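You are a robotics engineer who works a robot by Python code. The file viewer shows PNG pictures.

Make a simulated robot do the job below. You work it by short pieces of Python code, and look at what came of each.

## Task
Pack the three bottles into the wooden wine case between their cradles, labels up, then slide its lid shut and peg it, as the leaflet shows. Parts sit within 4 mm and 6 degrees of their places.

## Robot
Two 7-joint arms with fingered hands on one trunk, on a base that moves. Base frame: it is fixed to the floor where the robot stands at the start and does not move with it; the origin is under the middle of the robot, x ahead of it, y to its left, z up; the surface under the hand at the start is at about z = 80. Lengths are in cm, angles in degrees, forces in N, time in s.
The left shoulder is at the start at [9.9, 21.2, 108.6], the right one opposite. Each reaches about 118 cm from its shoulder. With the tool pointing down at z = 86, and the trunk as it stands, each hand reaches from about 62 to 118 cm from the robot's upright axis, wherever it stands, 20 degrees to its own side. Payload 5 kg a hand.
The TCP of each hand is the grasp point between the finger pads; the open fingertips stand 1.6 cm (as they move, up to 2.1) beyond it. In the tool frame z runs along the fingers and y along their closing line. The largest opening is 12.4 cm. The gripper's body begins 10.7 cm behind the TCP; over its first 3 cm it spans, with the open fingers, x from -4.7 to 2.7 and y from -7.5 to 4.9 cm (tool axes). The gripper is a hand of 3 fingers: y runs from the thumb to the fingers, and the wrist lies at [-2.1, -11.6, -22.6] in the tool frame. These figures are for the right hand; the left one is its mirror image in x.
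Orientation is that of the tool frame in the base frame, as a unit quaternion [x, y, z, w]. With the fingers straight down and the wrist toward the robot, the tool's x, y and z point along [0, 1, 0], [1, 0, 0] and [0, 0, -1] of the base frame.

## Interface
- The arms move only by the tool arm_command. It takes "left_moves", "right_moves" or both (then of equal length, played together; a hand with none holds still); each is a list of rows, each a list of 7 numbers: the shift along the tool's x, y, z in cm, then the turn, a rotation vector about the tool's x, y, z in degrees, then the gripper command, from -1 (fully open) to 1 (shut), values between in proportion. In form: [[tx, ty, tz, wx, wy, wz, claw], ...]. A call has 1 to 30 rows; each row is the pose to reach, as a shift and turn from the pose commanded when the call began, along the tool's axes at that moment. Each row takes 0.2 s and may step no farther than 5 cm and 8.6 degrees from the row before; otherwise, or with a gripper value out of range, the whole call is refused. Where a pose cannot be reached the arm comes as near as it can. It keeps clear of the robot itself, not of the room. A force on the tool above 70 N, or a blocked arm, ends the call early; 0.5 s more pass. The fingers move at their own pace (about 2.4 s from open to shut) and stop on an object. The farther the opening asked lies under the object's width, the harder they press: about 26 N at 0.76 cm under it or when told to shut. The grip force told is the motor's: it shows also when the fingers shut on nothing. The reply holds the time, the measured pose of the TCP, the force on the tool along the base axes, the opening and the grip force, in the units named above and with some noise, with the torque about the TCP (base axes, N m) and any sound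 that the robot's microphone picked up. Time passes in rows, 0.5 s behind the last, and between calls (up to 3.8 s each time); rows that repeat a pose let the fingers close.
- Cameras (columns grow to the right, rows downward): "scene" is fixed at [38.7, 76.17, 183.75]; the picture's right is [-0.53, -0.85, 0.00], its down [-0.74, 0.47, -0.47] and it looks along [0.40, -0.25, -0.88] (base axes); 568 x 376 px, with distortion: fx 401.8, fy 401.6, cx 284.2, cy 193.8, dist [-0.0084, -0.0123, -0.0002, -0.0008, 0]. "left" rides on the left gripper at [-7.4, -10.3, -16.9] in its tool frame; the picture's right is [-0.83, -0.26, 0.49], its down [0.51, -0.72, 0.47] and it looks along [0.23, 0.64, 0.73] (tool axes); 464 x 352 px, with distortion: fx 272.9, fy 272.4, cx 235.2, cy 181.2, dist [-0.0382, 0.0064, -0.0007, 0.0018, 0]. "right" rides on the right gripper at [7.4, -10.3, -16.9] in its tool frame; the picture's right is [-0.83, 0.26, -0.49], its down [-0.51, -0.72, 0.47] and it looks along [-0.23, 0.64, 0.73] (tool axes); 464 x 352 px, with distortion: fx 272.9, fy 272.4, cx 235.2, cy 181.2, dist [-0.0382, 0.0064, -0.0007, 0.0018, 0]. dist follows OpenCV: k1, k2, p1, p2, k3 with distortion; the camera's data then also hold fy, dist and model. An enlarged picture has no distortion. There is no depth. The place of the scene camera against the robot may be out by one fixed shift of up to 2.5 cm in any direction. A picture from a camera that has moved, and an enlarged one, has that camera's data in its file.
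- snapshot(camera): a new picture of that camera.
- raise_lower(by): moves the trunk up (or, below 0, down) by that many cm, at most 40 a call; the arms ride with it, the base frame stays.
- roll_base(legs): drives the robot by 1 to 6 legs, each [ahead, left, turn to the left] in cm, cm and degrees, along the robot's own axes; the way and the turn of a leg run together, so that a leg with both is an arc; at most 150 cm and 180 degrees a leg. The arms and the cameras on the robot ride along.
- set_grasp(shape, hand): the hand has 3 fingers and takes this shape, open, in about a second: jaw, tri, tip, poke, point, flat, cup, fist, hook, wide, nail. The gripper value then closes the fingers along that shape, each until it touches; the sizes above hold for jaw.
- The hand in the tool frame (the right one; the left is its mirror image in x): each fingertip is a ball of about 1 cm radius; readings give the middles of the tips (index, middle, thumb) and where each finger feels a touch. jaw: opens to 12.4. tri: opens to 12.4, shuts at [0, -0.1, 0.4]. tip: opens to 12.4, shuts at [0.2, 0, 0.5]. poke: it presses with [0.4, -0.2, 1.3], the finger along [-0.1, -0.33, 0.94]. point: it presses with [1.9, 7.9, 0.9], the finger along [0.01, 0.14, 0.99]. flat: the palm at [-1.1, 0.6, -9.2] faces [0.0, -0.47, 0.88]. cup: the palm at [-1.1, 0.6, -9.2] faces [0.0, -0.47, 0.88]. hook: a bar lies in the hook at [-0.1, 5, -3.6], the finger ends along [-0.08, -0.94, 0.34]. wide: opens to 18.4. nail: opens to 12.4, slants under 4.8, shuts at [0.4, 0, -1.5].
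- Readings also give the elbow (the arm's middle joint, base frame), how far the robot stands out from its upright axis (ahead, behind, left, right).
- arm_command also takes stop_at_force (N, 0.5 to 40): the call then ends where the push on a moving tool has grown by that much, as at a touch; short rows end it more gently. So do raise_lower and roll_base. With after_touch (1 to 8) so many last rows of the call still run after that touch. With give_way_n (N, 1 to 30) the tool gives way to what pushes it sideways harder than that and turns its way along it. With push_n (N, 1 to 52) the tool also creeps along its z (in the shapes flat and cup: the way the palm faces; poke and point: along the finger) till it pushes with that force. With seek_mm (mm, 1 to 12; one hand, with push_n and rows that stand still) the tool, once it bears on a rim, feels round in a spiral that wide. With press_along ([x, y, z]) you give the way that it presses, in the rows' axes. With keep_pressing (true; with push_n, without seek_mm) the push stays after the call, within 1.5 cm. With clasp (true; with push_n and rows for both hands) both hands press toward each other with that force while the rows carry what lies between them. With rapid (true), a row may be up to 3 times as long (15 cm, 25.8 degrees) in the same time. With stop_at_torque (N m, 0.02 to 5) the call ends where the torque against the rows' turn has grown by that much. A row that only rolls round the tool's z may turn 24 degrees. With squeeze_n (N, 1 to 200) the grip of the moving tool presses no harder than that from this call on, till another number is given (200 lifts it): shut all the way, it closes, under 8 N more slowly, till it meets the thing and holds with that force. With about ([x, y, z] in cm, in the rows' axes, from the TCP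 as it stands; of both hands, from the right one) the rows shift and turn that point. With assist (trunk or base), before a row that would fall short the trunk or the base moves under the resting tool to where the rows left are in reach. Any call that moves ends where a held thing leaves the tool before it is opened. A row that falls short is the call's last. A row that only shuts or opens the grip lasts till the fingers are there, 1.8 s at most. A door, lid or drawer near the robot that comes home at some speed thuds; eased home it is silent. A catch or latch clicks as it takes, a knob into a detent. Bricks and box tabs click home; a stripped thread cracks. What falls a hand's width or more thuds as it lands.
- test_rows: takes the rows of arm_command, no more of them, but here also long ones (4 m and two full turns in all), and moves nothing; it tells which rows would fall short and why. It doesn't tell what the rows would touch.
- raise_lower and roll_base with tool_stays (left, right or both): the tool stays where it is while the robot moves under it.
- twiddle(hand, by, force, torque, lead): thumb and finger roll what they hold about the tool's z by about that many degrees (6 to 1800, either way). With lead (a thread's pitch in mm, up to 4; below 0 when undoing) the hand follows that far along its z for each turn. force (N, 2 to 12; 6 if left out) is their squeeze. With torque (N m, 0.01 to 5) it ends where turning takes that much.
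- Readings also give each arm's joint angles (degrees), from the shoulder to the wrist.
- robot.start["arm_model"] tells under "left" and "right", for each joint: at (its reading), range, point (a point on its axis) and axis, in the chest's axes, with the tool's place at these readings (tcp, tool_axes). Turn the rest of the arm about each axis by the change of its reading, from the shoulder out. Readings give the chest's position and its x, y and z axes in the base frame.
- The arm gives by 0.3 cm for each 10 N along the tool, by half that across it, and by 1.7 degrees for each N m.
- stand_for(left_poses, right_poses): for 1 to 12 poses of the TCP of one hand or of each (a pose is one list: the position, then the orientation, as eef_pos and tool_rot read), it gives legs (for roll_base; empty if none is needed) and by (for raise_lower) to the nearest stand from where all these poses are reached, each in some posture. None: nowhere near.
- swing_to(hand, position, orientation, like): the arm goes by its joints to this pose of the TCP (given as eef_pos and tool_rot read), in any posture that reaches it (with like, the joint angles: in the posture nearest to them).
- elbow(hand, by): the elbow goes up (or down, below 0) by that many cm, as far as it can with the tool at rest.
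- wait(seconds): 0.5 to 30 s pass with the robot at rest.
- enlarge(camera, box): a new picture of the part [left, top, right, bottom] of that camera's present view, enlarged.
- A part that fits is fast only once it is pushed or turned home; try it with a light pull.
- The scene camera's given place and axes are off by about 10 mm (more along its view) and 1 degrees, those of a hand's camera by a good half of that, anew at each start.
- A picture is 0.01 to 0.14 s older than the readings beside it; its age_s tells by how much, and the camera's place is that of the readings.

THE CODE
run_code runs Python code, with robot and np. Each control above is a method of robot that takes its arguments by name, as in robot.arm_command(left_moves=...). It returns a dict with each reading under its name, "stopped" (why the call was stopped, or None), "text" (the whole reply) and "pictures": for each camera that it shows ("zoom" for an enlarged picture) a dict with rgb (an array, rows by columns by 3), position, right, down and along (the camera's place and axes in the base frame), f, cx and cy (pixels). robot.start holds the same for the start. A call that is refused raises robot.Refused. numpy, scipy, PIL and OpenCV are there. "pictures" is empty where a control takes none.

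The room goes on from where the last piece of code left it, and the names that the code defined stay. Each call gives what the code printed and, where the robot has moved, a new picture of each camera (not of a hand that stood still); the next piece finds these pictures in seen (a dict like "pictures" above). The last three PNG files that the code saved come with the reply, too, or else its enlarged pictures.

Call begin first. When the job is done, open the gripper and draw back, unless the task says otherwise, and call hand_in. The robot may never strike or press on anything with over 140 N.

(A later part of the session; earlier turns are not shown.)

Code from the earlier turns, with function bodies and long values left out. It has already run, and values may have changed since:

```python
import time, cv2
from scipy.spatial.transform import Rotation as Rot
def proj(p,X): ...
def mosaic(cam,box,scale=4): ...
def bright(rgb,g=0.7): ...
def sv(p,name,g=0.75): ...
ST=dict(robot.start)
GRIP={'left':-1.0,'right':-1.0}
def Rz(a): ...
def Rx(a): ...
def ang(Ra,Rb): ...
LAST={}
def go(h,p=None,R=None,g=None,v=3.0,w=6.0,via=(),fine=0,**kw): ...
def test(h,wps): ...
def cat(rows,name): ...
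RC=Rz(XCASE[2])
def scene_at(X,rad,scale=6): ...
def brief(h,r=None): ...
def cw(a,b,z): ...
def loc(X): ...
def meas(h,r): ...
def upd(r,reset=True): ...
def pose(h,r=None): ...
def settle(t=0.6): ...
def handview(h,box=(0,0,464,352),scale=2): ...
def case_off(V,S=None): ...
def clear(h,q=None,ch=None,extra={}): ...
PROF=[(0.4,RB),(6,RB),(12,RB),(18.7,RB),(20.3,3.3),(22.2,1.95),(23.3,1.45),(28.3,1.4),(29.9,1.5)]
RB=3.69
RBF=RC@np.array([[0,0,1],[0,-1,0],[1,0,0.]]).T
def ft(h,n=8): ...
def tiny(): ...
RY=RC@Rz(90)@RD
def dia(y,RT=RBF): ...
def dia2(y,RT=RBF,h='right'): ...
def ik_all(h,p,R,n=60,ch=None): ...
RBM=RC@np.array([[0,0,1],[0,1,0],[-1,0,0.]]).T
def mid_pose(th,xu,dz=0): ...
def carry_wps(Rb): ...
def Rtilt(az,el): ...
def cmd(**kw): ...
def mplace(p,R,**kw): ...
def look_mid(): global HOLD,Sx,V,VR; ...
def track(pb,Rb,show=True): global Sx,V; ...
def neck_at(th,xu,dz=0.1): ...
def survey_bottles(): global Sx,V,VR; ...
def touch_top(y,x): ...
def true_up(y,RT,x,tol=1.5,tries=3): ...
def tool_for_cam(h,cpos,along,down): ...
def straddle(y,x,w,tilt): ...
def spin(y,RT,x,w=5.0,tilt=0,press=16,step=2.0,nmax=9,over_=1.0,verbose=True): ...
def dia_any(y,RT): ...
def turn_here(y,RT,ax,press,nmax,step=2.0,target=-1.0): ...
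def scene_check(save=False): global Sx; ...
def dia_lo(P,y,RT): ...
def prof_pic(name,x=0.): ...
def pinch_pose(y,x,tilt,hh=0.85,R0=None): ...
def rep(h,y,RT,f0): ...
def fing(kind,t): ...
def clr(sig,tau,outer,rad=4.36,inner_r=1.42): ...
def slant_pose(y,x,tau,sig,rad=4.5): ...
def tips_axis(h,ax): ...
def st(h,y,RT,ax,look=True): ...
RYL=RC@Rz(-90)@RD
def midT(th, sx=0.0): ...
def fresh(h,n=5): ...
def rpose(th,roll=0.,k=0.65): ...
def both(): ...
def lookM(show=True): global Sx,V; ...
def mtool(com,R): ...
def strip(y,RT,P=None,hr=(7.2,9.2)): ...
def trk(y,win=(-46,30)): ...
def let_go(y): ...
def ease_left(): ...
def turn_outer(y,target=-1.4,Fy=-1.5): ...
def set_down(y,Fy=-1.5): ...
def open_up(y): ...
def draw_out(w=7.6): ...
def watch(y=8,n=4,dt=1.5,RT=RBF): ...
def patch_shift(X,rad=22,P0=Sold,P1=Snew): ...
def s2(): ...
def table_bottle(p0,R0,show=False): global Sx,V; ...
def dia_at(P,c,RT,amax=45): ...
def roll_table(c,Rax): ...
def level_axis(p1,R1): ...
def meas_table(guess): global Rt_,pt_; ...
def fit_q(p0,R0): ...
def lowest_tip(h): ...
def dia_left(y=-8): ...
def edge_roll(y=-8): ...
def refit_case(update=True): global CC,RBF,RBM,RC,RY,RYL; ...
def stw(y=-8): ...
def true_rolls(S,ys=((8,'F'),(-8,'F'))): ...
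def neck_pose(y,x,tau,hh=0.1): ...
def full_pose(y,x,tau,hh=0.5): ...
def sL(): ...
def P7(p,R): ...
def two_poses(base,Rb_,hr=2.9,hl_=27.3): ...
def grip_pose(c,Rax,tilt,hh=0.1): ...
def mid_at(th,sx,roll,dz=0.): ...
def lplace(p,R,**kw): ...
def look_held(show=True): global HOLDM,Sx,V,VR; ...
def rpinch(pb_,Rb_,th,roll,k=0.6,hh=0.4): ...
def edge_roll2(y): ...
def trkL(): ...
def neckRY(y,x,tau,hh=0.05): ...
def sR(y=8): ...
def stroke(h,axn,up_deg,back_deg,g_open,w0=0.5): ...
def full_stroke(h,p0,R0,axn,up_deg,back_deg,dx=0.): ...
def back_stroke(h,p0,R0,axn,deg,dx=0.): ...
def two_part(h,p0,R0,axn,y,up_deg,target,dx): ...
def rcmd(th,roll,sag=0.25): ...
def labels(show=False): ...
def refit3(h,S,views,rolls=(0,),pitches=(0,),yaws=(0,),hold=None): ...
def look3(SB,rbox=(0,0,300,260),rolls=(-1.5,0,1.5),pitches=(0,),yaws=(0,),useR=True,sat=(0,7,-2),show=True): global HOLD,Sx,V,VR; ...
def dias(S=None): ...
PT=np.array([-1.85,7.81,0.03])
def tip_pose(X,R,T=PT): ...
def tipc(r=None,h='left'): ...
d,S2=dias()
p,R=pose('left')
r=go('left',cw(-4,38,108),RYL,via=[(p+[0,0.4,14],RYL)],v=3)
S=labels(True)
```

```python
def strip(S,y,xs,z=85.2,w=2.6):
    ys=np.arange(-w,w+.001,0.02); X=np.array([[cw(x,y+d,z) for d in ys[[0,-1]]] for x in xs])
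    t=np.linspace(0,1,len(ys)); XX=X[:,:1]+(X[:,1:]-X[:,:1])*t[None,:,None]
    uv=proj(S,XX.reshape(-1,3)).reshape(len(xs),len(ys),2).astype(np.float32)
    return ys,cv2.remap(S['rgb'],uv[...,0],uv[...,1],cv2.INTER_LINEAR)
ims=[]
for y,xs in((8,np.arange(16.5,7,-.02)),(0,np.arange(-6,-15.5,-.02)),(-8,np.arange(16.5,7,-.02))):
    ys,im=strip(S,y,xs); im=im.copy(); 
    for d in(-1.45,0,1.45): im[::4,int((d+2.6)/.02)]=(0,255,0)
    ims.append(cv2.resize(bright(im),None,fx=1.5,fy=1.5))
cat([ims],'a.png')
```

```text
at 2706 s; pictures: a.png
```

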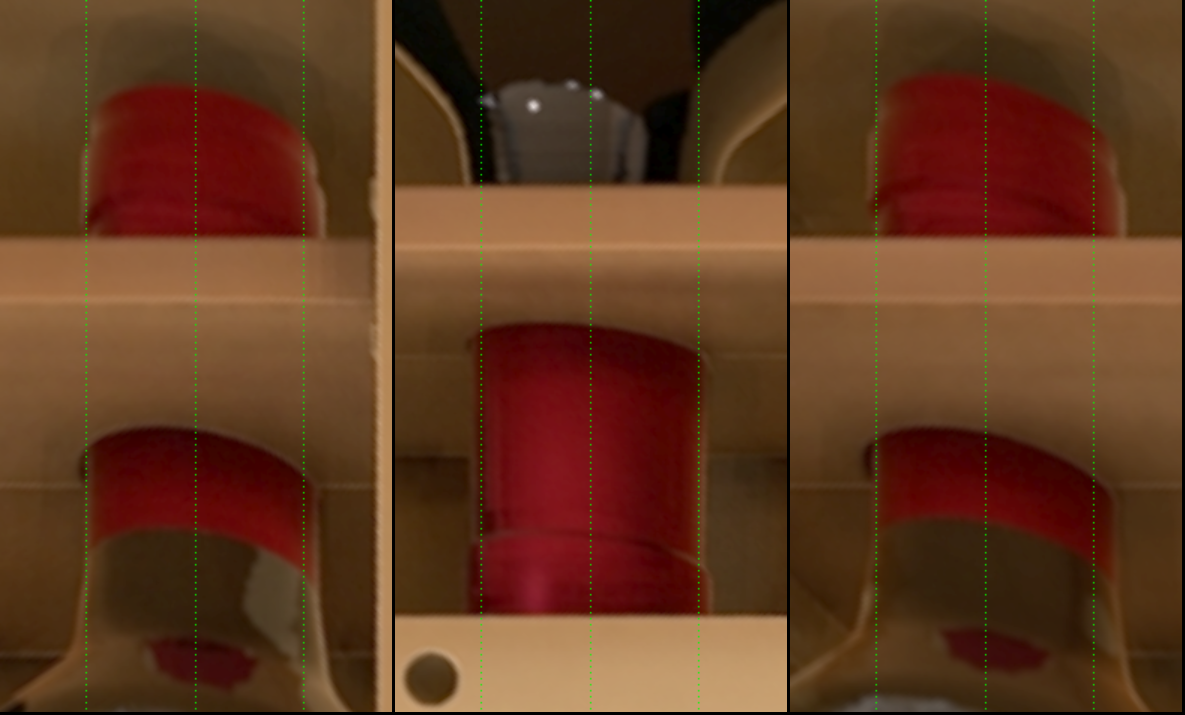

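```python
def neck_off(S,y,xs):
    ys,im=strip(S,y,xs); im=im.astype(float); red=(im[...,0]-im[...,1])/(im[...,0]+im[...,1]+10); out=[]
    for row in red:
        m=row>(np.percentile(row,80)+np.percentile(row,10))/2; i=np.where(m)[0]
        if len(i)>20 and 2.5<ys[i[-1]]-ys[i[0]]<3.4: out.append((ys[i[-1]]+ys[i[0]])/2)
    return np.median(out) if len(out)>3 else np.nan
def dia_w(P,y,RT,c0=0,x0=0.05,z=85.2):
    """label angle, + = toward -y (right), searched about c0"""
    sg=1 if y else -1
    c=cw(x0,y,z)-RT@[0,0,14.97]
    a=np.arange(-32,32.01,0.25)+sg*c0; h=np.arange(11.3,14.35,0.02); A,H=np.meshgrid(np.radians(a),h)
    X=c+RB*(np.stack([np.cos(A),np.sin(A),0*A],-1)@RT.T)+H[...,None]*RT[:,2]
    uv=proj(P,X.reshape(-1,3)).reshape(*A.shape,2).astype(np.float32); g=cv2.remap(P['rgb'],uv[...,0],uv[...,1],cv2.INTER_LINEAR)[...,1].astype(float)
    m=(g<(np.percentile(g,5)+np.percentile(g,70))/2).astype(np.uint8); n,l,st,ce=cv2.connectedComponentsWithStats(m); k=1+st[1:,4].argmax()
    return sg*(a[0]+ce[k,0]*.25),sg*(h[0]+ce[k,1]*.02-12.92),int(st[k,4])
OFF=np.zeros(3); GUESS={8:0,0:0,-8:35}
def offs(S):
    global OFF
    fl,fr,n=neck_off(S,8,np.arange(9.0,9.8,.04)),neck_off(S,-8,np.arange(9.0,9.8,.04)),neck_off(S,0,np.arange(-12.8,-11.2,.04))
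    f=np.nanmean([fl,fr]); OFF=np.array([.6*n+.4*f,.4*n+.6*f,.6*n+.4*f]); return np.round([fl,fr,n],3)
def rolls(S=None):
    S=S or scene_at(cw(0,0,88),12,6); o=[]
    for k,(y,RT) in enumerate(((8,RBF),(0,RBM),(-8,RBF))):
        a,x,n=dia_w(S,y,RT,GUESS[y]); o.append((round(float(a+np.degrees(OFF[k]/3.69)),1),round(float(x),2),n))
    return o
def survey(show=False):
    S=refit_case(); print('necks',offs(S),'t',ST['time_s'],'L,M,R roll(+right), x:',rolls(S)); sv(S,'a.png') if show else tiny(); return S
print(offs(S),rolls(S))
r=upd(robot.set_grasp(shape='point',hand='right')); GRIP['right']=-1
fresh('right',2); print(brief('right'),ST['right_fingertips'])
PTR=np.array(ST['right_fingertips'][0])
print(test('right',[tip_pose(cw(3.6,-7,104),RY,PTR),tip_pose(cw(3.6,-7,88.5),RY,PTR),tip_pose(cw(-3.6,1,88.5),RY,PTR),tip_pose(cw(3.6,9,88.5),RY,PTR)]))
```

```text
[ 0.08  0.13 -0.03] [(-9.7, -0.23, 7685), (-9.4, -0.28, 7594), (47.9, -0.11, 21931)]
right p=[ 89.3    7.41 105.88] z=[ 0.  0. -1.] y=[-0.01  1.    0.  ] F=[0.19, -0.5, 0.36] T=[-0.01, 0.02, 0.02] open=11.9 gf=0.0 q=[114.3, 44.1, -71.0, 82.6, 113.2, -81.1, -51.7] touch=None stop=None [[1.81, 7.79, 0.03], [-1.42, -0.89, -7.03], [2.34, 3.69, -3.18]]
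every row is in reach
right fingertips at the last pose, as now bent (base frame): [[84.2, 44.6, 88.5], [87.6, 35.9, 95.4], [83.8, 40.5, 91.7]]
at 2708 s; pictures: scene, right
```

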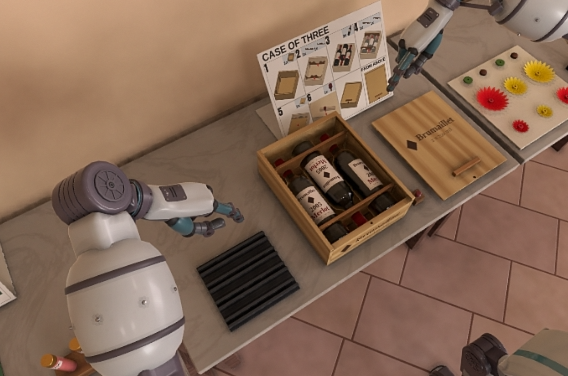

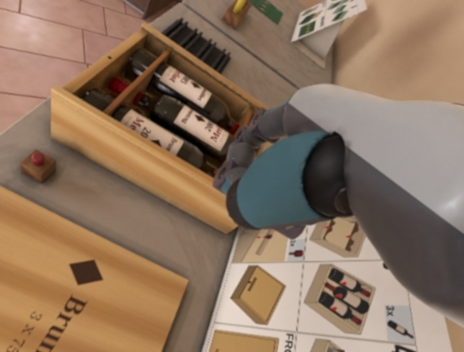

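```python
PTS={'left':PT,'right':PTR}
def Rpt(h,tilt=10): return RC@Rx(-tilt if h=='right' else tilt)@RC.T@(RY if h=='right' else RYL)
def phi_of(h,y0,r=None):
    t=tipc(r,h); return round(float(np.degrees(np.arctan2(abs(t[1]-y0),t[2]-85.2))),1),round(float(np.hypot(t[1]-y0,t[2]-85.2)),2)
def hover(h,y0,phi,dz=0.6,tilt=10,x=None):
    sg=1 if h=='right' else -1; x=(3.5 if y0 else -3.7) if x is None else x; R=Rpt(h,tilt)
    X=cw(x,y0+sg*4.35*np.sin(np.radians(phi)),85.2+4.35*np.cos(np.radians(phi))+dz)
    p,R0=pose(h); pt,_=tip_pose(X,R,PTS[h]); via=[]
    if np.linalg.norm((p-pt)[:2])>1.5:
        zt=max(p[2],pt[2]+7); via=[(np.r_[p[:2],zt],R0),(np.r_[pt[:2],zt],R)]
    r=go(h,pt,R,via=via,v=3,fine=1); assert not r['stopped']; return r
def step(h,dy,N,n=3):
    p,R=pose(h); d=R.T@(RC@[0,dy,0]); dn=R.T@[0,0,-1.]
    rows=[list(map(float,d*(i+1)/n))+[0,0,0,-1] for i in range(n)]
    return cmd(**{h+'_moves':rows},push_n=N,press_along=list(map(float,dn)),keep_pressing=True)
def off_(h,up=3.0):
    p,R=pose(h); r=cmd(**{h+'_moves':[list(map(float,R.T@[0,0,up]))+[0,0,0,-1]]*2})
    for i in range(2):
        if tipc(r,h)[2]<90.6: p,R=pose(h); r=cmd(**{h+'_moves':[list(map(float,R.T@[0,0,2.0]))+[0,0,0,-1]]*2})
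    return r
h='right'
hover(h,-8,14,dz=1.2); fresh(h,2); print(tipc(None,h),clear(h))
p,R=pose(h); r=go(h,p+[0,0,-1.6],R,v=0.4,stop_at_force=3); print(tipc(None,h),r.get(h+'_touch'),phi_of(h,-8))
for k in range(4):
    r=step(h,0.3,25); print(ST['time_s'],r['stopped'],phi_of(h,-8,r),r[h+'_force'],r.get(h+'_touch'),rolls())
    if r['stopped'] or phi_of(h,-8,r)[0]>33: break
r=off_(h); print(tipc(r,h),rolls()); sv(scene_at(cw(0,0,88),12,6),'a.png')
```

```text
[ 3.38 -6.97 90.61] {}
[ 3.42 -6.84 89.12] [[1.9, 7.45, 0.82], None, None] (16.5, 4.09)
   * right_still pressing with 25
2716.0 None (26.2, 3.87) [0.4, 0.5, 12.7] [[1.86, 7.54, 0.53], None, None] [(-9.4, -0.22, 7665), (-9.2, -0.27, 7563), (47.7, -0.1, 21897)]
   * right_still pressing with 25
2717.0 None (30.8, 3.77) [0.5, -0.4, 21.3] [[1.79, 7.5, 0.55], None, None] [(-9.4, -0.22, 7665), (-9.3, -0.27, 7556), (47.6, -0.11, 21623)]
   * right_still pressing with 25
2718.2 None (39.6, 3.73) [-0.2, -0.6, 20.9] [[1.9, 7.54, 0.45], None, None] [(-9.4, -0.22, 7655), (-9.2, -0.27, 7550), (57.4, -0.12, 12295)]
[ 3.47 -5.88 91.46] [(-9.6, -0.22, 7673), (-9.3, -0.27, 7577), (47.2, -0.1, 21709)]
at 2720 s; pictures: scene, right, a.png
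```

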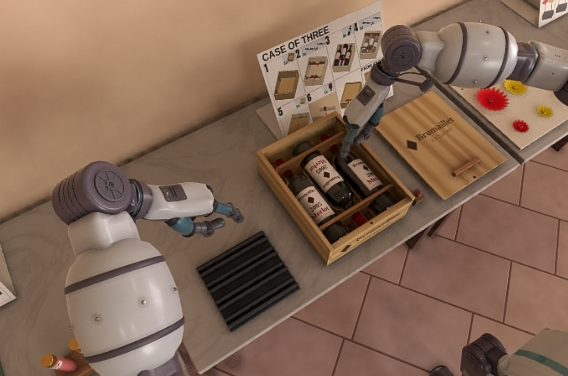

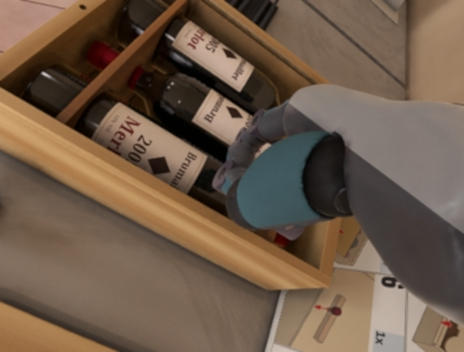

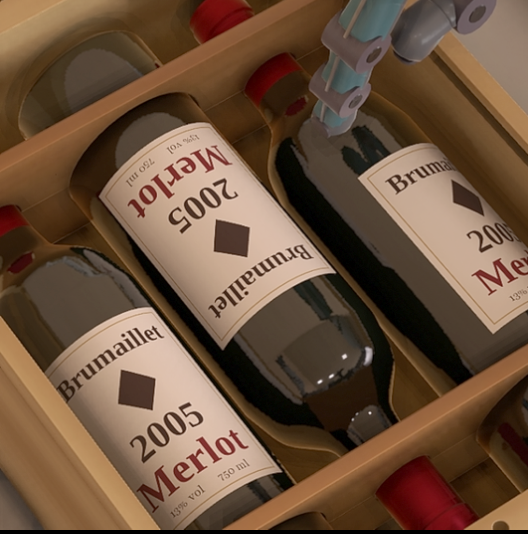

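```python
fresh('right',2)
VR=handview('right',(0,20,280,260),3); d2=case_off(VR); VR['position']=VR['position']-d2
print(dia_w(VR,-8,RBF,40),dia_w(VR,0,RBM,-9))
def left_edge(P,y,RT):
    sg=1 if y else -1; c=cw(0.05,y,85.2)-RT@[0,0,14.97]
    a=np.arange(-85,20,0.25); h=np.arange(8,16,0.1); A,H=np.meshgrid(np.radians(sg*a),h)
    X=c+RB*(np.stack([np.cos(A),np.sin(A),0*A],-1)@RT.T)+H[...,None]*RT[:,2]
    uv=proj(P,X.reshape(-1,3)).reshape(*A.shape,2).astype(np.float32); g=np.median(cv2.remap(P['rgb'],uv[...,0],uv[...,1],cv2.INTER_LINEAR)[...,0].astype(float),0)
    d=g[6:]-g[:-6]; return a[d.argmax()+3]
Sx=scene_at(cw(0,0,88),12,6)
print('left edges: mid',left_edge(Sx,0,RBM),'right now',left_edge(Sx,-8,RBF),'right before',left_edge(S,-8,RBF))
sv(VR,'a.png')
```

```text
n 95 med 0.36 x [ 0.1   0.04 -0.06]
(np.float64(34.88923695530204), np.float64(-0.13006545726575602), 10694) (np.float64(-10.865890083632017), np.float64(-0.34348599495553067), 7533)
left edges: mid -11.25 right now -28.0 right before -25.5
at 2721 s; pictures: scene, a.png
```

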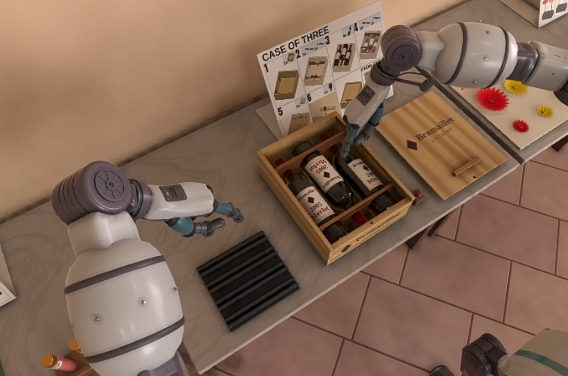

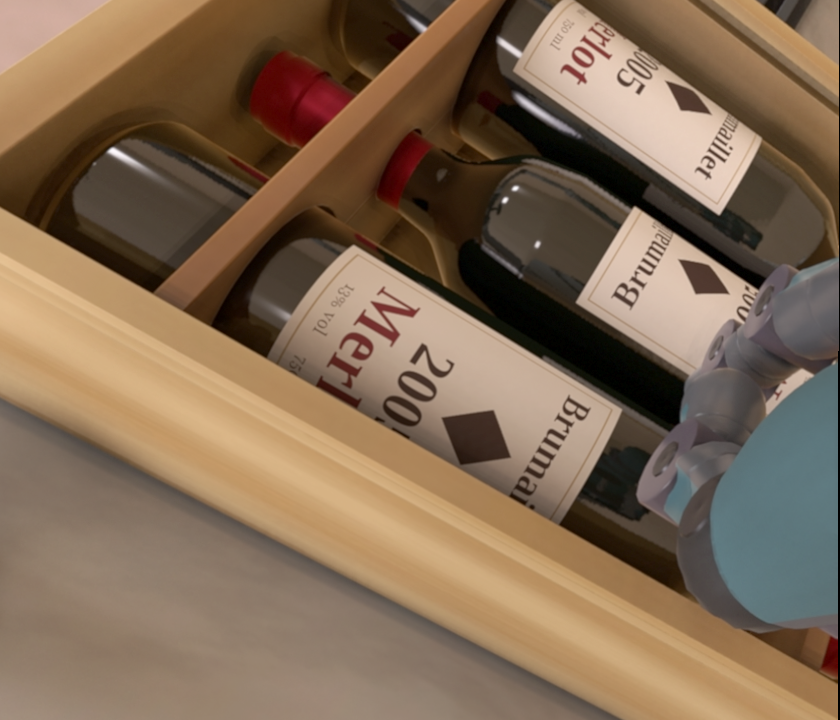

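```python
def mv(h,dy,dz,n=2):
    p,R=pose(h); d=R.T@(RC@[0,dy,dz]); return cmd(**{h+'_moves':[list(map(float,d*(i+1)/n))+[0,0,0,-1] for i in range(n)]})
def rd(y0=-8):
    Sx=scene_at(cw(0,0,88),12,6); return left_edge(Sx,y0,RBF)+63,rolls(Sx)
h='right'
hover(h,-8,27,dz=0.6,tilt=5); fresh(h,2); print(tipc(None,h),clear(h))
p,R=pose(h); r=go(h,p+[0,0,-1.2],R,v=0.4,stop_at_force=3); print(tipc(None,h),r.get(h+'_touch'),phi_of(h,-8))
r=mv(h,0.1,-0.8,3); print(ST['time_s'],r['stopped'],phi_of(h,-8,r),r[h+'_force'],r.get(h+'_touch'),rd()[0])
for k in range(6):
    F=r[h+'_force']
    r=mv(h,0.22,-0.25 if F[2]<24 else -0.12); a,b=rd(); print(ST['time_s'],r['stopped'],phi_of(h,-8,r),r[h+'_force'],r.get(h+'_touch'),a)
    if r['stopped'] or phi_of(h,-8,r)[0]>52 or abs(r[h+'_force'][1])>7 or a<8: break
r=off_(h,3.5); print(tipc(r,h),rd()); sv(scene_at(cw(0,0,88),12,6),'a.png')
```

```text
[ 3.49 -6.09 89.73] {}
[ 3.42 -6.03 88.65] [[1.83, 7.46, 0.7], None, None] (29.8, 3.97)
2726.3 None (33.1, 3.95) [0.7, -0.7, 10.5] [[1.95, 7.5, 0.66], None, [2.09, 1.15, -2.25]] 35.0
2727.3 None (35.1, 3.98) [-0.1, -1.7, 17.0] [[1.95, 7.29, 0.65], None, [2.17, 0.92, -2.22]] 34.75
2728.2 None (46.7, 4.11) [-0.1, 5.3, 12.0] [[1.89, 7.44, 0.59], None, [2.16, 0.43, -2.6]] 34.75
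2729.2 None (45.1, 4.13) [0.1, 4.9, 14.6] [[1.99, 7.38, 0.72], None, [2.14, 0.24, -2.61]] 34.75
2730.0 None (49.3, 4.19) [1.3, 5.6, 16.3] [[1.76, 7.4, 0.64], None, [2.11, -0.12, -2.81]] 34.5
2730.8 None (57.9, 4.21) [1.2, 5.7, 18.1] [[1.92, 7.6, 0.61], None, [2.0, -0.35, -2.92]] 34.25
[ 3.37 -4.71 91.93] (np.float64(34.75), [(-9.6, -0.22, 7670), (-9.2, -0.27, 7569), (47.1, -0.09, 21357)])
at 2732 s; pictures: scene, right, a.png
```

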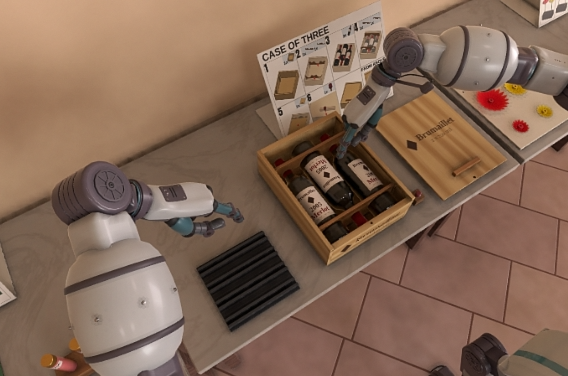

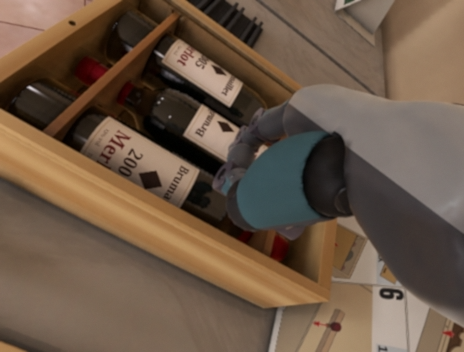

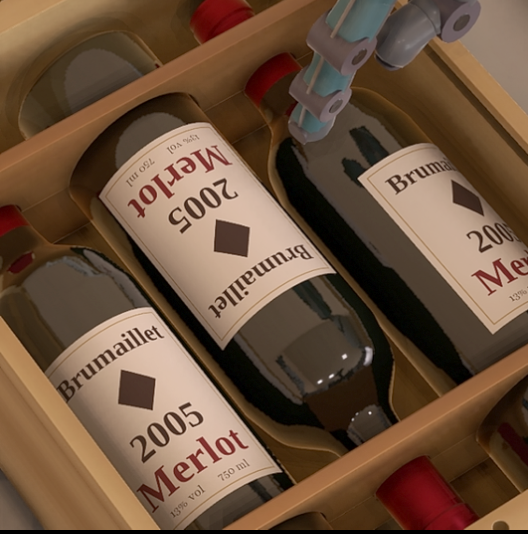

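```python
def Rpt(h,tilt=10,yaw=0):
    s=-1 if h=='right' else 1
    return RC@Rz(s*yaw)@Rx(s*tilt)@RC.T@(RY if h=='right' else RYL)
def hover(h,y0,phi,dz=0.6,tilt=10,yaw=0,x=None):
    sg=1 if h=='right' else -1; x=(3.5 if y0 else -3.7) if x is None else x; R=Rpt(h,tilt,yaw)
    X=cw(x,y0+sg*4.05*np.sin(np.radians(phi)),85.2+4.05*np.cos(np.radians(phi))+dz)
    p,R0=pose(h); pt,_=tip_pose(X,R,PTS[h]); t0=p+R0@PTS[h]
    wp=[t0,X] if np.linalg.norm((t0-X)[:2])<1.5 and ang(R0,R)<3 else [t0,np.r_[t0[:2],max(t0[2],94)],np.r_[X[:2],max(t0[2],94)],X]
    via=[]
    if len(wp)>2:
        sl=Slerp([0,1],Rot.from_matrix([R0,R])); via=[tip_pose(wp[1]+(wp[2]-wp[1])*u,sl(u).as_matrix(),PTS[h]) for u in np.linspace(0,1,5)]
    r=go(h,pt,R,via=via,v=3,fine=1); assert not r['stopped']; return r
from scipy.spatial.transform import Slerp
h='right'
hover(h,-8,20,dz=0.8,tilt=8,yaw=40); fresh(h,2); print(tipc(None,h),clear(h))
p,R=pose(h); r=go(h,p+[0,0,-1.2],R,v=0.4,stop_at_force=3); print(tipc(None,h),r.get(h+'_touch'),phi_of(h,-8))
r=mv(h,0.1,-1.2,3); print(ST['time_s'],r['stopped'],phi_of(h,-8,r),r[h+'_force'],r.get(h+'_touch'),rd()[0])
for k in range(7):
    F=r[h+'_force']
    r=mv(h,0.2,-0.35 if F[2]<24 else -0.15); a,b=rd(); print(ST['time_s'],r['stopped'],phi_of(h,-8,r),r[h+'_force'],r.get(h+'_touch'),a)
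    if r['stopped'] or phi_of(h,-8,r)[0]>50 or abs(r[h+'_force'][1])>7 or a<8: break
r=off_(h,4); print(tipc(r,h),rd()); sv(scene_at(cw(0,0,88),12,6),'a.png')
```

```text
[ 3.48 -6.74 89.8 ] {}
STOPPED: stopped in row 6 (right hand): the force on the tool changed by as much as was asked; the commanded pose now lies on the row's line, as far along as the tool got
[ 3.54 -6.61 88.99] [[1.61, 7.57, 0.67], None, None] (20.1, 4.03)
2739.4 None (26.5, 3.92) [-1.3, 0.1, 11.3] [[1.6, 7.73, 0.49], None, None] 34.5
2740.3 None (31.3, 3.77) [0.6, 0.7, 15.8] [[1.74, 7.64, 0.61], None, None] 34.25
2741.3 None (33.9, 3.8) [-1.6, 1.2, 16.9] [[1.63, 7.56, 0.48], None, None] 33.5
2742.2 None (49.7, 3.68) [-0.1, 3.3, 10.1] [[1.76, 7.8, 0.3], None, None] 24.0
2743.3 None (52.7, 3.73) [0.4, 5.4, 13.3] [[1.62, 7.86, 0.29], None, None] 23.5
[ 3.59 -5.6  92.23] (np.float64(23.75), [(-9.5, -0.22, 7678), (-9.1, -0.26, 7551), (61.0, -0.1, 7899)])
at 2746 s; pictures: scene, right, a.png
```

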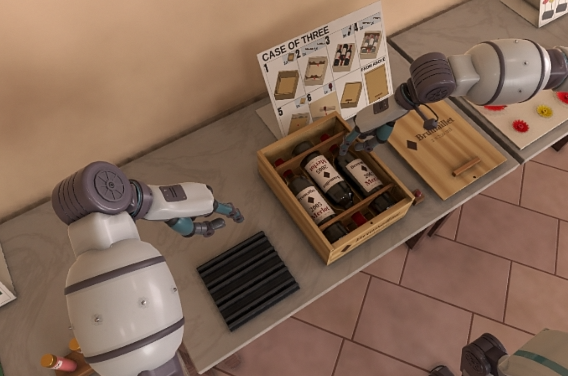

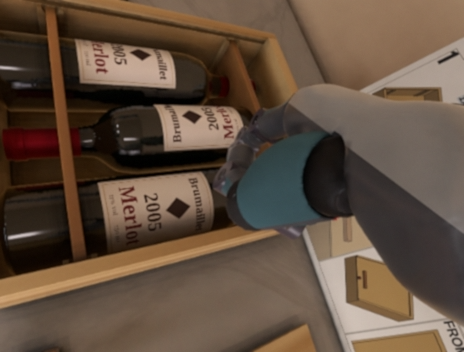

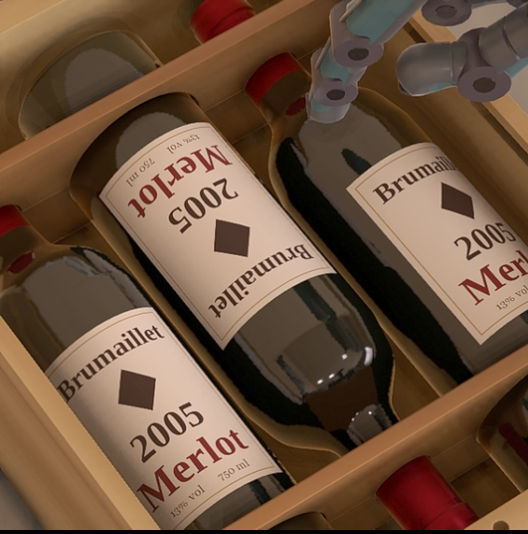

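```python
def edge_roll(Sx,y0):
    sg=1 if y0 else -1; RT=RBF if y0 else RBM; c=cw(0.05,y0,85.2)-RT@[0,0,14.97]
    a=np.arange(-80,-20,0.25); h=np.arange(8,16,0.1); A,H=np.meshgrid(np.radians(sg*a),h)
    X=c+RB*(np.stack([np.cos(A),np.sin(A),0*A],-1)@RT.T)+H[...,None]*RT[:,2]
    uv=proj(Sx,X.reshape(-1,3)).reshape(*A.shape,2).astype(np.float32); g=np.median(cv2.remap(Sx['rgb'],uv[...,0],uv[...,1],cv2.INTER_LINEAR)[...,0].astype(float),0)
    d=g[6:]-g[:-6]; return float(a[d.argmax()+3]+63)
def stroke(h,y0,read,stop,phi=22,tilt=8,yaw=40,first=1.5,nmax=7,dy=0.2,dz=0.35,x=None):
    sg=1 if h=='right' else -1
    hover(h,y0,phi,dz=0.5,tilt=tilt,yaw=yaw,x=x); a0=read(); print('start',a0,tipc(None,h))
    r=mv(h,sg*0.1,-0.5-first,4); t0=ST['time_s']; a=read(); print(ST['time_s'],r['stopped'],phi_of(h,y0,r),r[h+'_force'],r.get(h+'_touch'),a)
    for k in range(nmax):
        if r['stopped'] or phi_of(h,y0,r)[0]>48 or abs(r[h+'_force'][1])>7 or stop(a0,a): break
        F=r[h+'_force']
        r=mv(h,sg*dy,-dz if F[2]<24 else -0.12); a=read(); print(ST['time_s'],r['stopped'],phi_of(h,y0,r),r[h+'_force'],r.get(h+'_touch'),a)
    p,R=pose(h); r=cmd(**{h+'_moves':[list(map(float,R.T@(RC@[0,-sg*0.3,z])))+[0,0,0,-1] for z in(2.5,5)]}); print('off',tipc(r,h),read(),ST['time_s'])
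stroke('right',-8,lambda:edge_roll(scene_at(cw(0,-4,88),9,6),-8),lambda a0,a:a<a0-6)
GUESS[-8]=8; Sx=scene_at(cw(0,0,88),12,6); print(rolls(Sx),[edge_roll(Sx,y) for y in(8,0,-8)]); sv(Sx,'a.png')
```

```text
start 23.75 [ 3.29 -6.36 89.55]
2747.6 None (37.1, 3.96) [-0.3, 2.3, 9.1] [[1.69, 7.72, 0.44], None, None] 23.5
2748.6 None (37.8, 3.88) [0.5, 5.3, 11.8] [[1.56, 7.58, 0.38], None, None] 23.75
2749.3 None (39.2, 3.8) [0.5, 4.2, 14.6] [[1.47, 7.54, 0.48], None, None] 21.5
2749.9 None (45.6, 3.9) [1.5, 4.3, 15.7] [[1.58, 7.55, 0.45], None, None] 20.25
2750.8 None (52.2, 3.92) [0.9, 5.1, 15.5] [[1.58, 7.4, 0.4], None, None] 15.75
off [ 3.28 -5.71 91.33] 16.5 2751.9
[(-9.4, -0.22, 7675), (-8.9, -0.27, 7567), (12.7, -0.12, 7603)] [-16.25, -6.0, 16.5]
at 2752 s; pictures: scene, right, a.png
```

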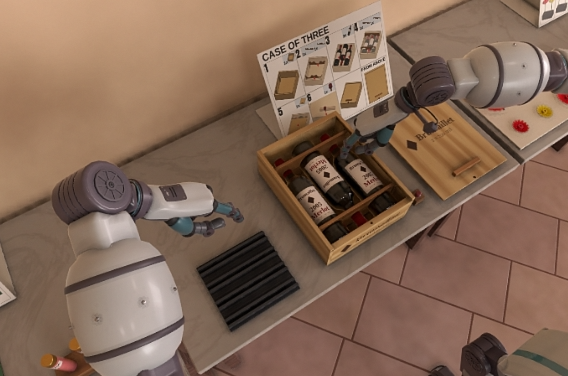

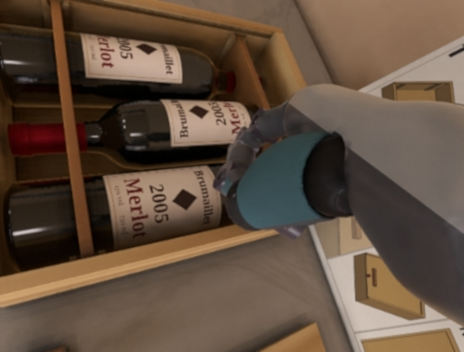

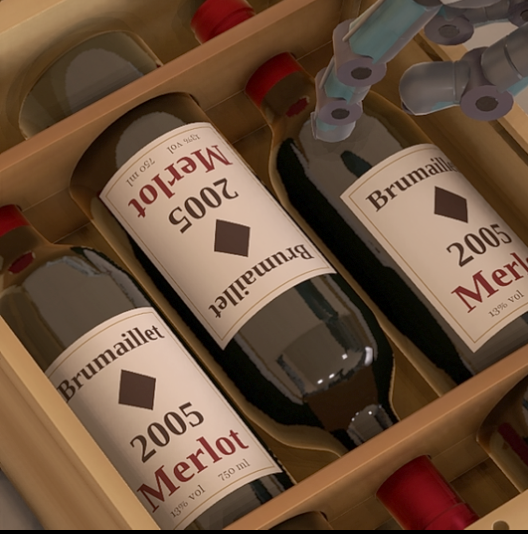

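```python
def rd1(y0):
    k={8:0,0:1,-8:2}[y0]; Sx=scene_at(cw(0,y0,89),6,6); a,x,n=dia_w(Sx,y0,RBF if y0 else RBM,GUESS[y0]); return round(float(a+np.degrees(OFF[k]/3.69)),1)
GUESS[-8]=4
stroke('right',-8,lambda:rd1(-8),lambda a0,a:a<2.5,phi=14,first=1.7,nmax=8,dy=0.16,dz=0.3)
Sx=scene_at(cw(0,0,88),12,6); print(rolls(Sx),[edge_roll(Sx,y) for y in(8,0,-8)]); sv(Sx,'a.png')
```

```text
start 12.8 [ 3.36 -6.89 89.52]
2754.4 None (25.1, 4.03) [-2.5, -1.4, 18.8] [[1.89, 7.95, 0.42], None, None] 4.1
2755.4 None (25.4, 4.18) [-3.6, -1.4, 23.7] [[1.79, 7.88, 0.54], None, None] 3.9
2756.3 None (35.5, 3.7) [-0.5, 3.3, 16.8] [[1.93, 8.08, 0.27], None, None] -6.6
off [ 3.49 -6.8  91.83] -6.4 2757.5
[(-9.3, -0.22, 7678), (-8.9, -0.26, 7564), (-6.5, -0.01, 7492)] [-16.25, -6.0, -3.0]
at 2758 s; pictures: scene, right, a.png
```

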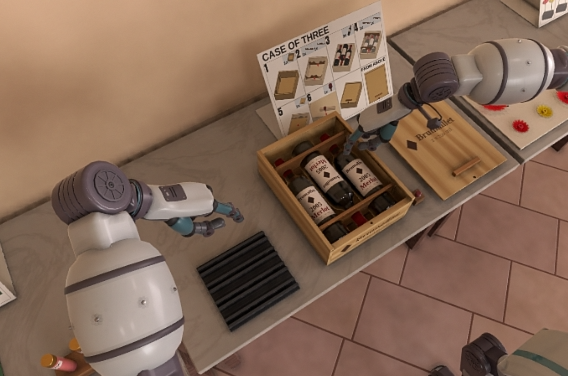

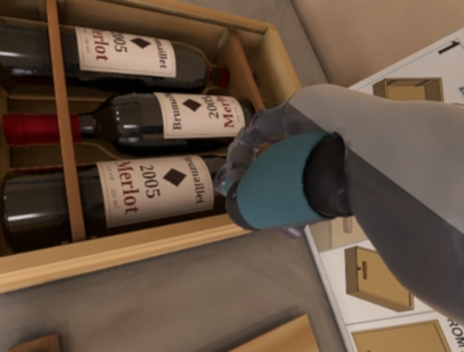

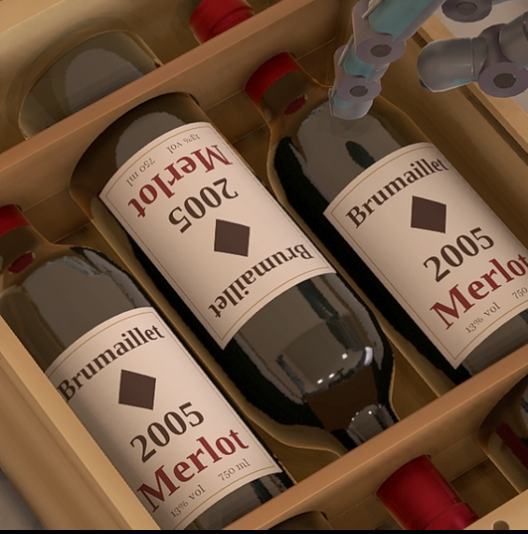

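```python
h='right'; R=Rpt(h,8,40); GUESS[-8]=0
r=go(h,*tip_pose(cw(5,-12.8,92.6),R,PTR),via=[tip_pose(cw(3.5,-7,94),R,PTR),tip_pose(cw(5,-12.8,94),R,PTR)],v=2,fine=1); assert not r['stopped']
print(ST['time_s'],rd1(-8))
p,R=pose(h); r=go(h,p+[0,0,-1.3],R,v=0.4,stop_at_force=2); print(tipc(None,h),r.get(h+'_touch'),ST['time_s'],rd1(-8))
r=mv(h,0,-0.25)
for k in range(6):
    p,R=pose(h); d=R.T@(RC@[0.4*(-1)**k,0,0]); r=cmd(right_moves=[list(map(float,d*(i+1)/6))+[0,0,0,-1] for i in range(6)])
    print(ST['time_s'],r['right_force'],r.get(h+'_touch') is not None,rd1(-8))
r=mv(h,0,3); print(ST['time_s'],rd1(-8)); tiny()
```

```text
2760.1 -6.4
STOPPED: stopped in row 5 (right hand): the force on the tool changed by as much as was asked; the commanded pose now lies on the row's line, as far along as the tool got
[  5.06 -12.78  91.97] [[1.79, 7.92, 0.83], None, None] 2761.6 -6.5
2763.9 [-0.6, 0.6, 3.3] True -6.5
2765.5 [-0.2, 0.9, 0.9] True -6.5
2767.1 [-0.8, -0.8, 2.6] True -6.5
2768.5 [2.0, -1.0, 2.5] True -6.5
2770.2 [-2.6, -0.2, 5.6] True -6.5
2771.6 [0.8, -0.5, 2.6] True -6.5
2772.4 -6.5
at 2772 s; pictures: scene, right, a.png
```

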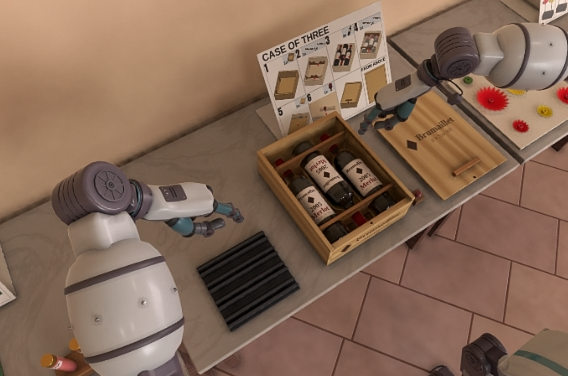

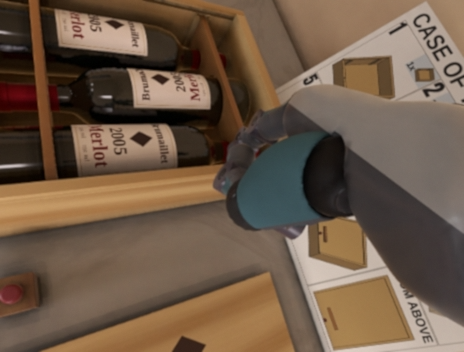

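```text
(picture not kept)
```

```python
p,R=pose('right')
r=go('right',cw(11,-20,110),RY,via=[(p+[0,0,8],R)],v=3,fine=1); assert not r['stopped']
fresh('right',4); print(clear('right'))
S=survey(False); base=[a[0] for a in rolls(S)]
def rview():
    V=mosaic('right',[60,20,290,250],3); V.update({k:VR0[k] for k in('position','right','down','along')}); return V
VR0=handview('right',(60,20,290,250),3); d2=case_off(VR0); VR0['position']=VR0['position']-d2
RBIAS={}
for k,y in enumerate((8,0,-8)):
    a=dia_w(VR0,y,RBF if y else RBM,0); RBIAS[y]=base[k]-a[0]; print(y,a,RBIAS[y])
sv(VR0,'a.png')
```

```text
{}
case step [ 0.01 -0.01 -0.  ] now [80.9  35.47  0.  ] 0.94
necks [ 0.07  0.1  -0.04] t 2778.2 L,M,R roll(+right), x: [(-9.8, -0.24, 7655), (-9.4, -0.27, 7604), (-6.9, -0.03, 7522)]
n 203 med 0.48 x [ 0.09 -0.02 -0.02]
8 (np.float64(-10.771149320083683), np.float64(-0.27670763598326253), 7648) 0.9711493200836827
0 (np.float64(-10.188493951338863), np.float64(-0.3086584205518559), 7357) 0.7884939513388627
-8 (np.float64(-7.385110418642462), np.float64(-0.06631892697466313), 7381) 0.48511041864246174
at 2778 s; pictures: scene, right, a.png
```

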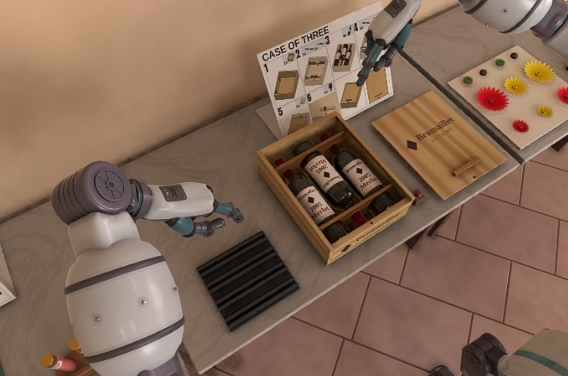

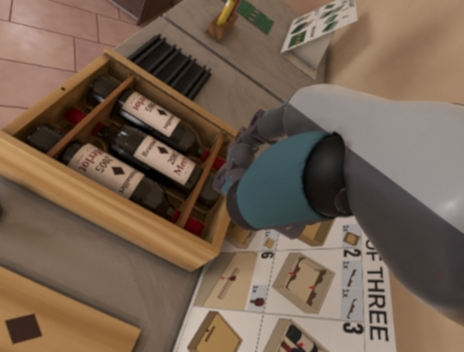

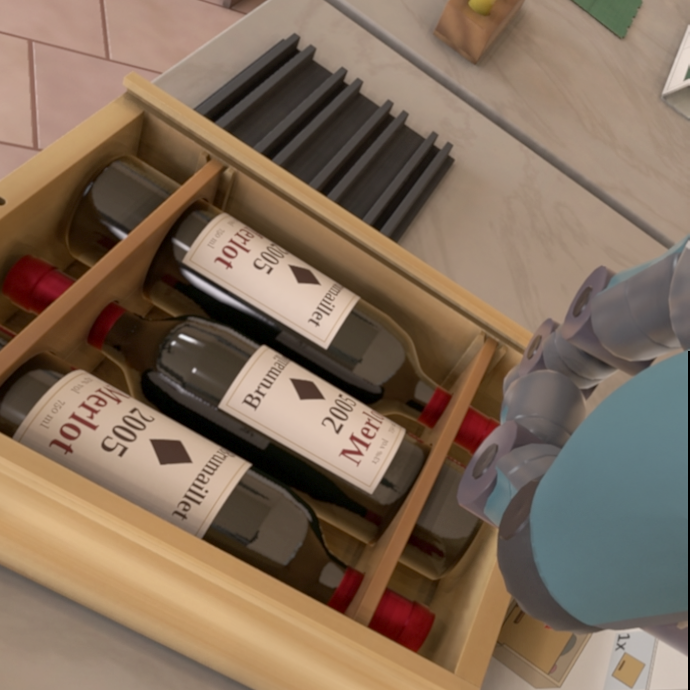

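```python
def rd2(y0,V=None):
    V=V or rview(); a,x,n=dia_w(V,y0,RBF if y0 else RBM,0); return round(float(a+RBIAS[y0]),1) if 6300<n<8600 else np.nan
def rdall():
    V=rview(); return [rd2(y,V) for y in(8,0,-8)]
fresh('left',2)
hover('left',8,26,dz=3,tilt=8,yaw=40); fresh('left',2); print(clear('left'),brief('left'),rdall())
stroke('left',8,lambda:rd2(8),lambda a0,a:not a<-4,phi=22,first=1.3,nmax=9,dy=0.1,dz=0.22)
print(rdall()); sv(rview(),'a.png')
```

```text
{} left p=[80.48 48.77 92.99] z=[-0.09  0.1  -0.99] y=[ 0.65 -0.75 -0.14] F=[0.31, 0.09, -0.15] T=[0.04, 0.04, -0.03] open=0.02 gf=0.1 q=[90.7, 57.6, -56.2, 108.7, 79.9, -73.6, -3.9] touch=None stop=None [-11.0, -10.3, -7.6]
start -10.9 [ 3.42  6.69 89.52]
2788.9 None (28.3, 3.87) [-2.4, 1.1, 12.9] [[-1.77, 7.67, 0.61], None, None] -6.1
2789.9 None (27.4, 3.8) [-3.4, 0.2, 14.7] [[-1.67, 7.5, 0.62], None, None] -5.3
2790.7 None (29.5, 3.76) [-1.9, 1.9, 17.7] [[-1.7, 7.62, 0.59], None, None] -4.1
2791.6 None (42.6, 3.69) [-1.1, -2.4, 11.8] [[-1.71, 7.8, 0.51], None, None] 9.7
off [ 3.5   6.53 91.96] 9.0 2792.6
[9.0, -10.4, -8.0]
at 2793 s; pictures: scene, left, a.png
```

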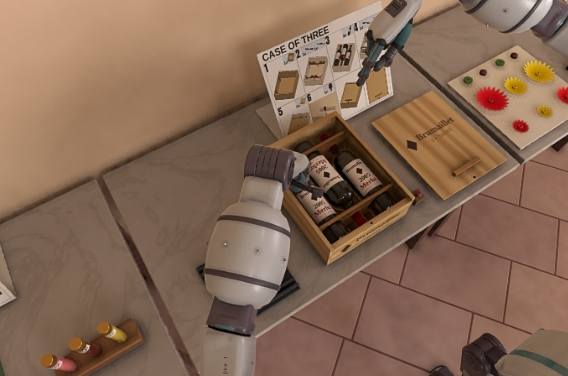

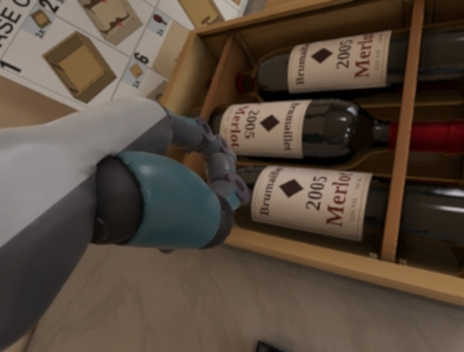

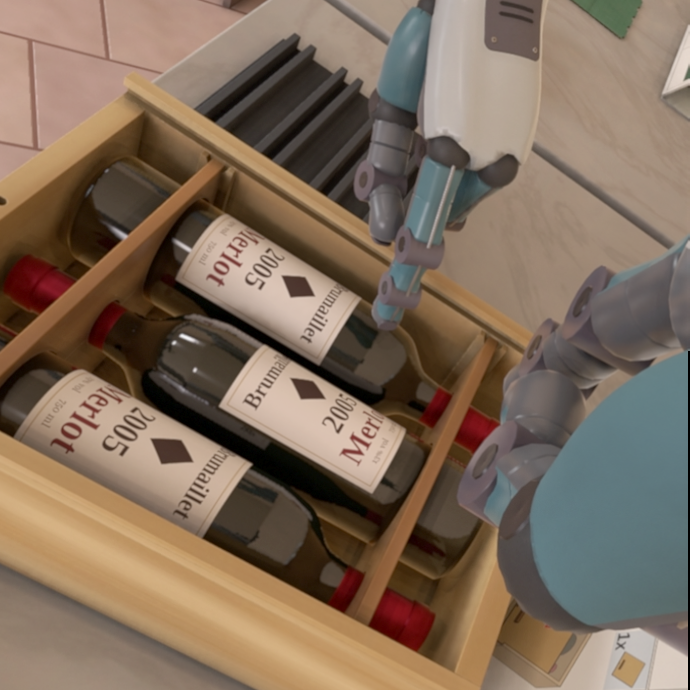

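```python
p,R=pose('left')
r=go('left',cw(-8,36,108),Rpt('left',0,30),via=[(p+[0,0,10],R)],v=3); assert not r['stopped']
r=upd(robot.set_grasp(shape='poke',hand='right')); GRIP['right']=-1
fresh('right',3); print(brief('right'),ST['right_fingertips'])
GUESS={8:0,0:0,-8:0}
S=survey(False)
sv(scene_at(pose('right')[0]+[0,-2,4],10,6),'a.png')
```

```text
right p=[ 92.17  15.69 109.98] z=[-0. -0. -1.] y=[-0.02  1.   -0.  ] F=[0.12, -0.11, -0.21] T=[0.0, 0.05, 0.0] open=0.02 gf=0.0 q=[117.3, 33.7, -68.7, 75.4, 110.3, -84.0, -47.5] touch=None stop=None [[0.34, 0.24, 0.42], [-1.25, -0.36, -5.65], [0.77, -0.45, -5.03]]
case step [ 0.  0. -0.] now [80.9  35.48  0.  ] 0.94
necks [ 0.07  0.1  -0.04] t 2799.4 L,M,R roll(+right), x: [(8.9, -0.14, 7529), (-9.4, -0.27, 7604), (-7.1, -0.03, 7507)]
at 2799 s; pictures: scene, left, a.png
```

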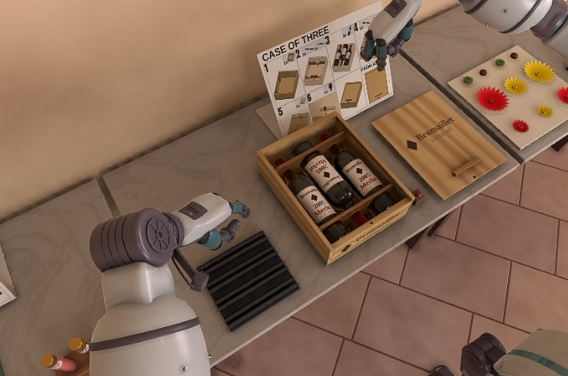

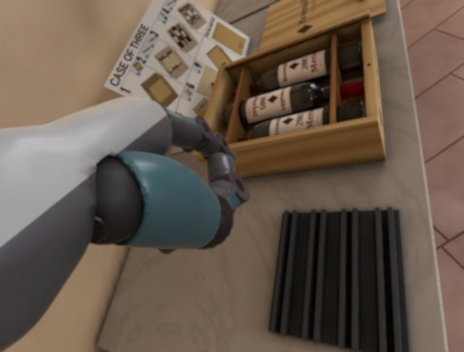

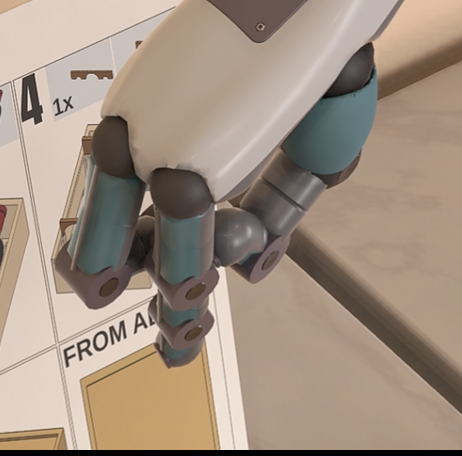

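```python
PTS['right']=np.array([0.34,0.24,0.42])
hover('right',8,22,dz=2.5,tilt=-12,yaw=40); fresh('right',2); print(clear('right'),brief('right'),rd1(8))
stroke('right',8,lambda:rd1(8),lambda a0,a:a<3,phi=22,tilt=-12,first=0.7,nmax=10,dy=0.07,dz=0.12)
Sx=scene_at(cw(0,0,88),12,6); print(rolls(Sx)); sv(Sx,'a.png')
```

```text
{} right p=[84.39 44.58 91.89] z=[ 0.14  0.16 -0.98] y=[0.62 0.76 0.21] F=[-0.25, -0.21, -0.18] T=[0.02, -0.04, -0.03] open=0.02 gf=0.1 q=[107.7, 22.7, -85.3, 100.8, 51.8, -49.4, 36.6] touch=None stop=None 8.9
start 8.9 [ 3.27  9.5  89.46]
2809.7 None (23.4, 4.13) [0.4, 2.1, 14.5] [[0.01, 0.18, 1.26], None, None] 6.7
2810.6 None (27.2, 4.25) [0.5, 1.0, 14.6] [[0.01, 0.24, 1.19], None, None] 5.3
2811.7 None (26.7, 4.25) [2.1, 1.8, 15.1] [[-0.12, 0.33, 1.38], None, None] 4.9
2812.2 None (28.3, 4.12) [2.2, 0.2, 14.6] [[0.08, 0.16, 1.09], None, None] 4.6
2812.8 None (28.7, 4.12) [0.5, 1.4, 17.0] [[0.12, 0.16, 1.17], None, None] 4.4
2813.3 None (29.2, 4.15) [1.8, -0.6, 18.3] [[0.1, -0.01, 1.05], None, None] 4.2
2814.2 None (41.4, 3.76) [-0.6, 5.8, 9.7] [[-0.03, -0.01, 0.84], None, None] 5.9
2814.8 None (40.1, 3.84) [1.3, 6.8, 9.5] [[-0.07, 0.31, 1.07], None, None] 5.8
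2815.6 None (42.5, 3.7) [1.4, 7.8, 10.9] [[0.19, -0.16, 0.63], None, None] 5.9
off [ 3.42  9.93 92.28] 9.6 2816.7
[(9.7, -0.2, 7608), (-7.3, 0.52, 21033), (-2.0, -0.44, 21381)]
at 2817 s; pictures: scene, right, a.png
```

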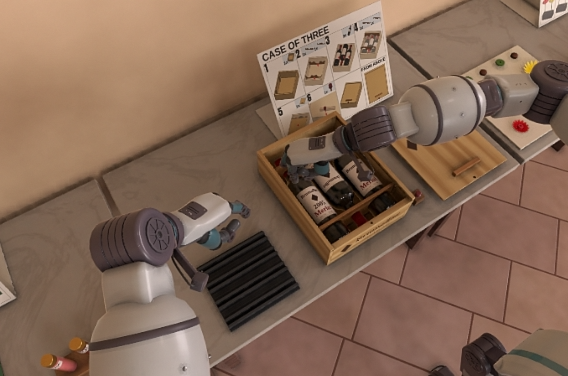

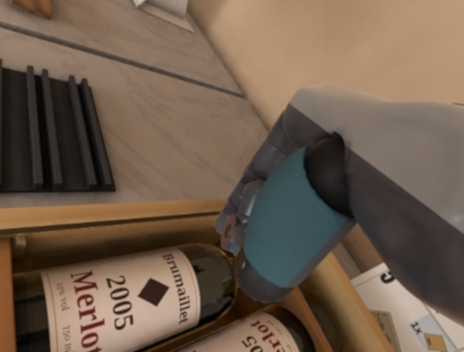

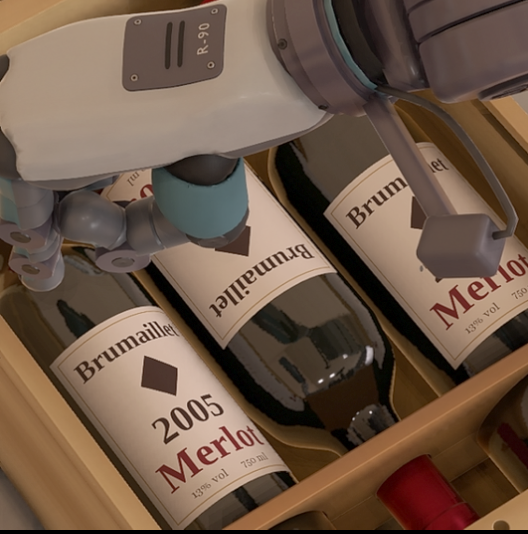

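```python
p,R=pose('right'); r=go('right',p+[0,0,8],R,v=3); assert not r['stopped']
r=upd(robot.set_grasp(shape='point',hand='right')); GRIP['right']=-1; PTS['right']=PTR
fresh('right',2)
def tap(h,y0,D,phi=16,tilt=8,yaw=40,lat=0.15,x=None):
    sg=1 if h=='right' else -1
    hover(h,y0,phi,dz=0.5,tilt=tilt,yaw=yaw,x=x); fresh(h,1); hover(h,y0,phi,dz=0.5,tilt=tilt,yaw=yaw,x=x)
    p,R=pose(h); pre=min(1.3,D-0.3)
    pts=[(0,-0.4),(0.02,-0.8),(0.05,-0.5-pre*0.65),(0.1,-0.5-pre),(0.1,-0.5-pre),(0.1+lat,-0.5-D),(0,0),(0,1.0)]
    r=cmd(**{h+'_moves':[list(map(float,R.T@(RC@[0,sg*a,b])))+[0,0,0,-1] for a,b in pts]}); assert not r['stopped'],r['stopped']
    return r
D=1.9
for k in range(6):
    r=tap('right',8,D); a=rd1(8); print(ST['time_s'],'D',round(D,2),'roll',a)
    if a<7.5: break
    D+=0.25
tiny()
```

```text
2828.0 D 1.9 roll 8.5
2832.4 D 2.15 roll 4.6
at 2832 s; pictures: scene, right, a.png
```

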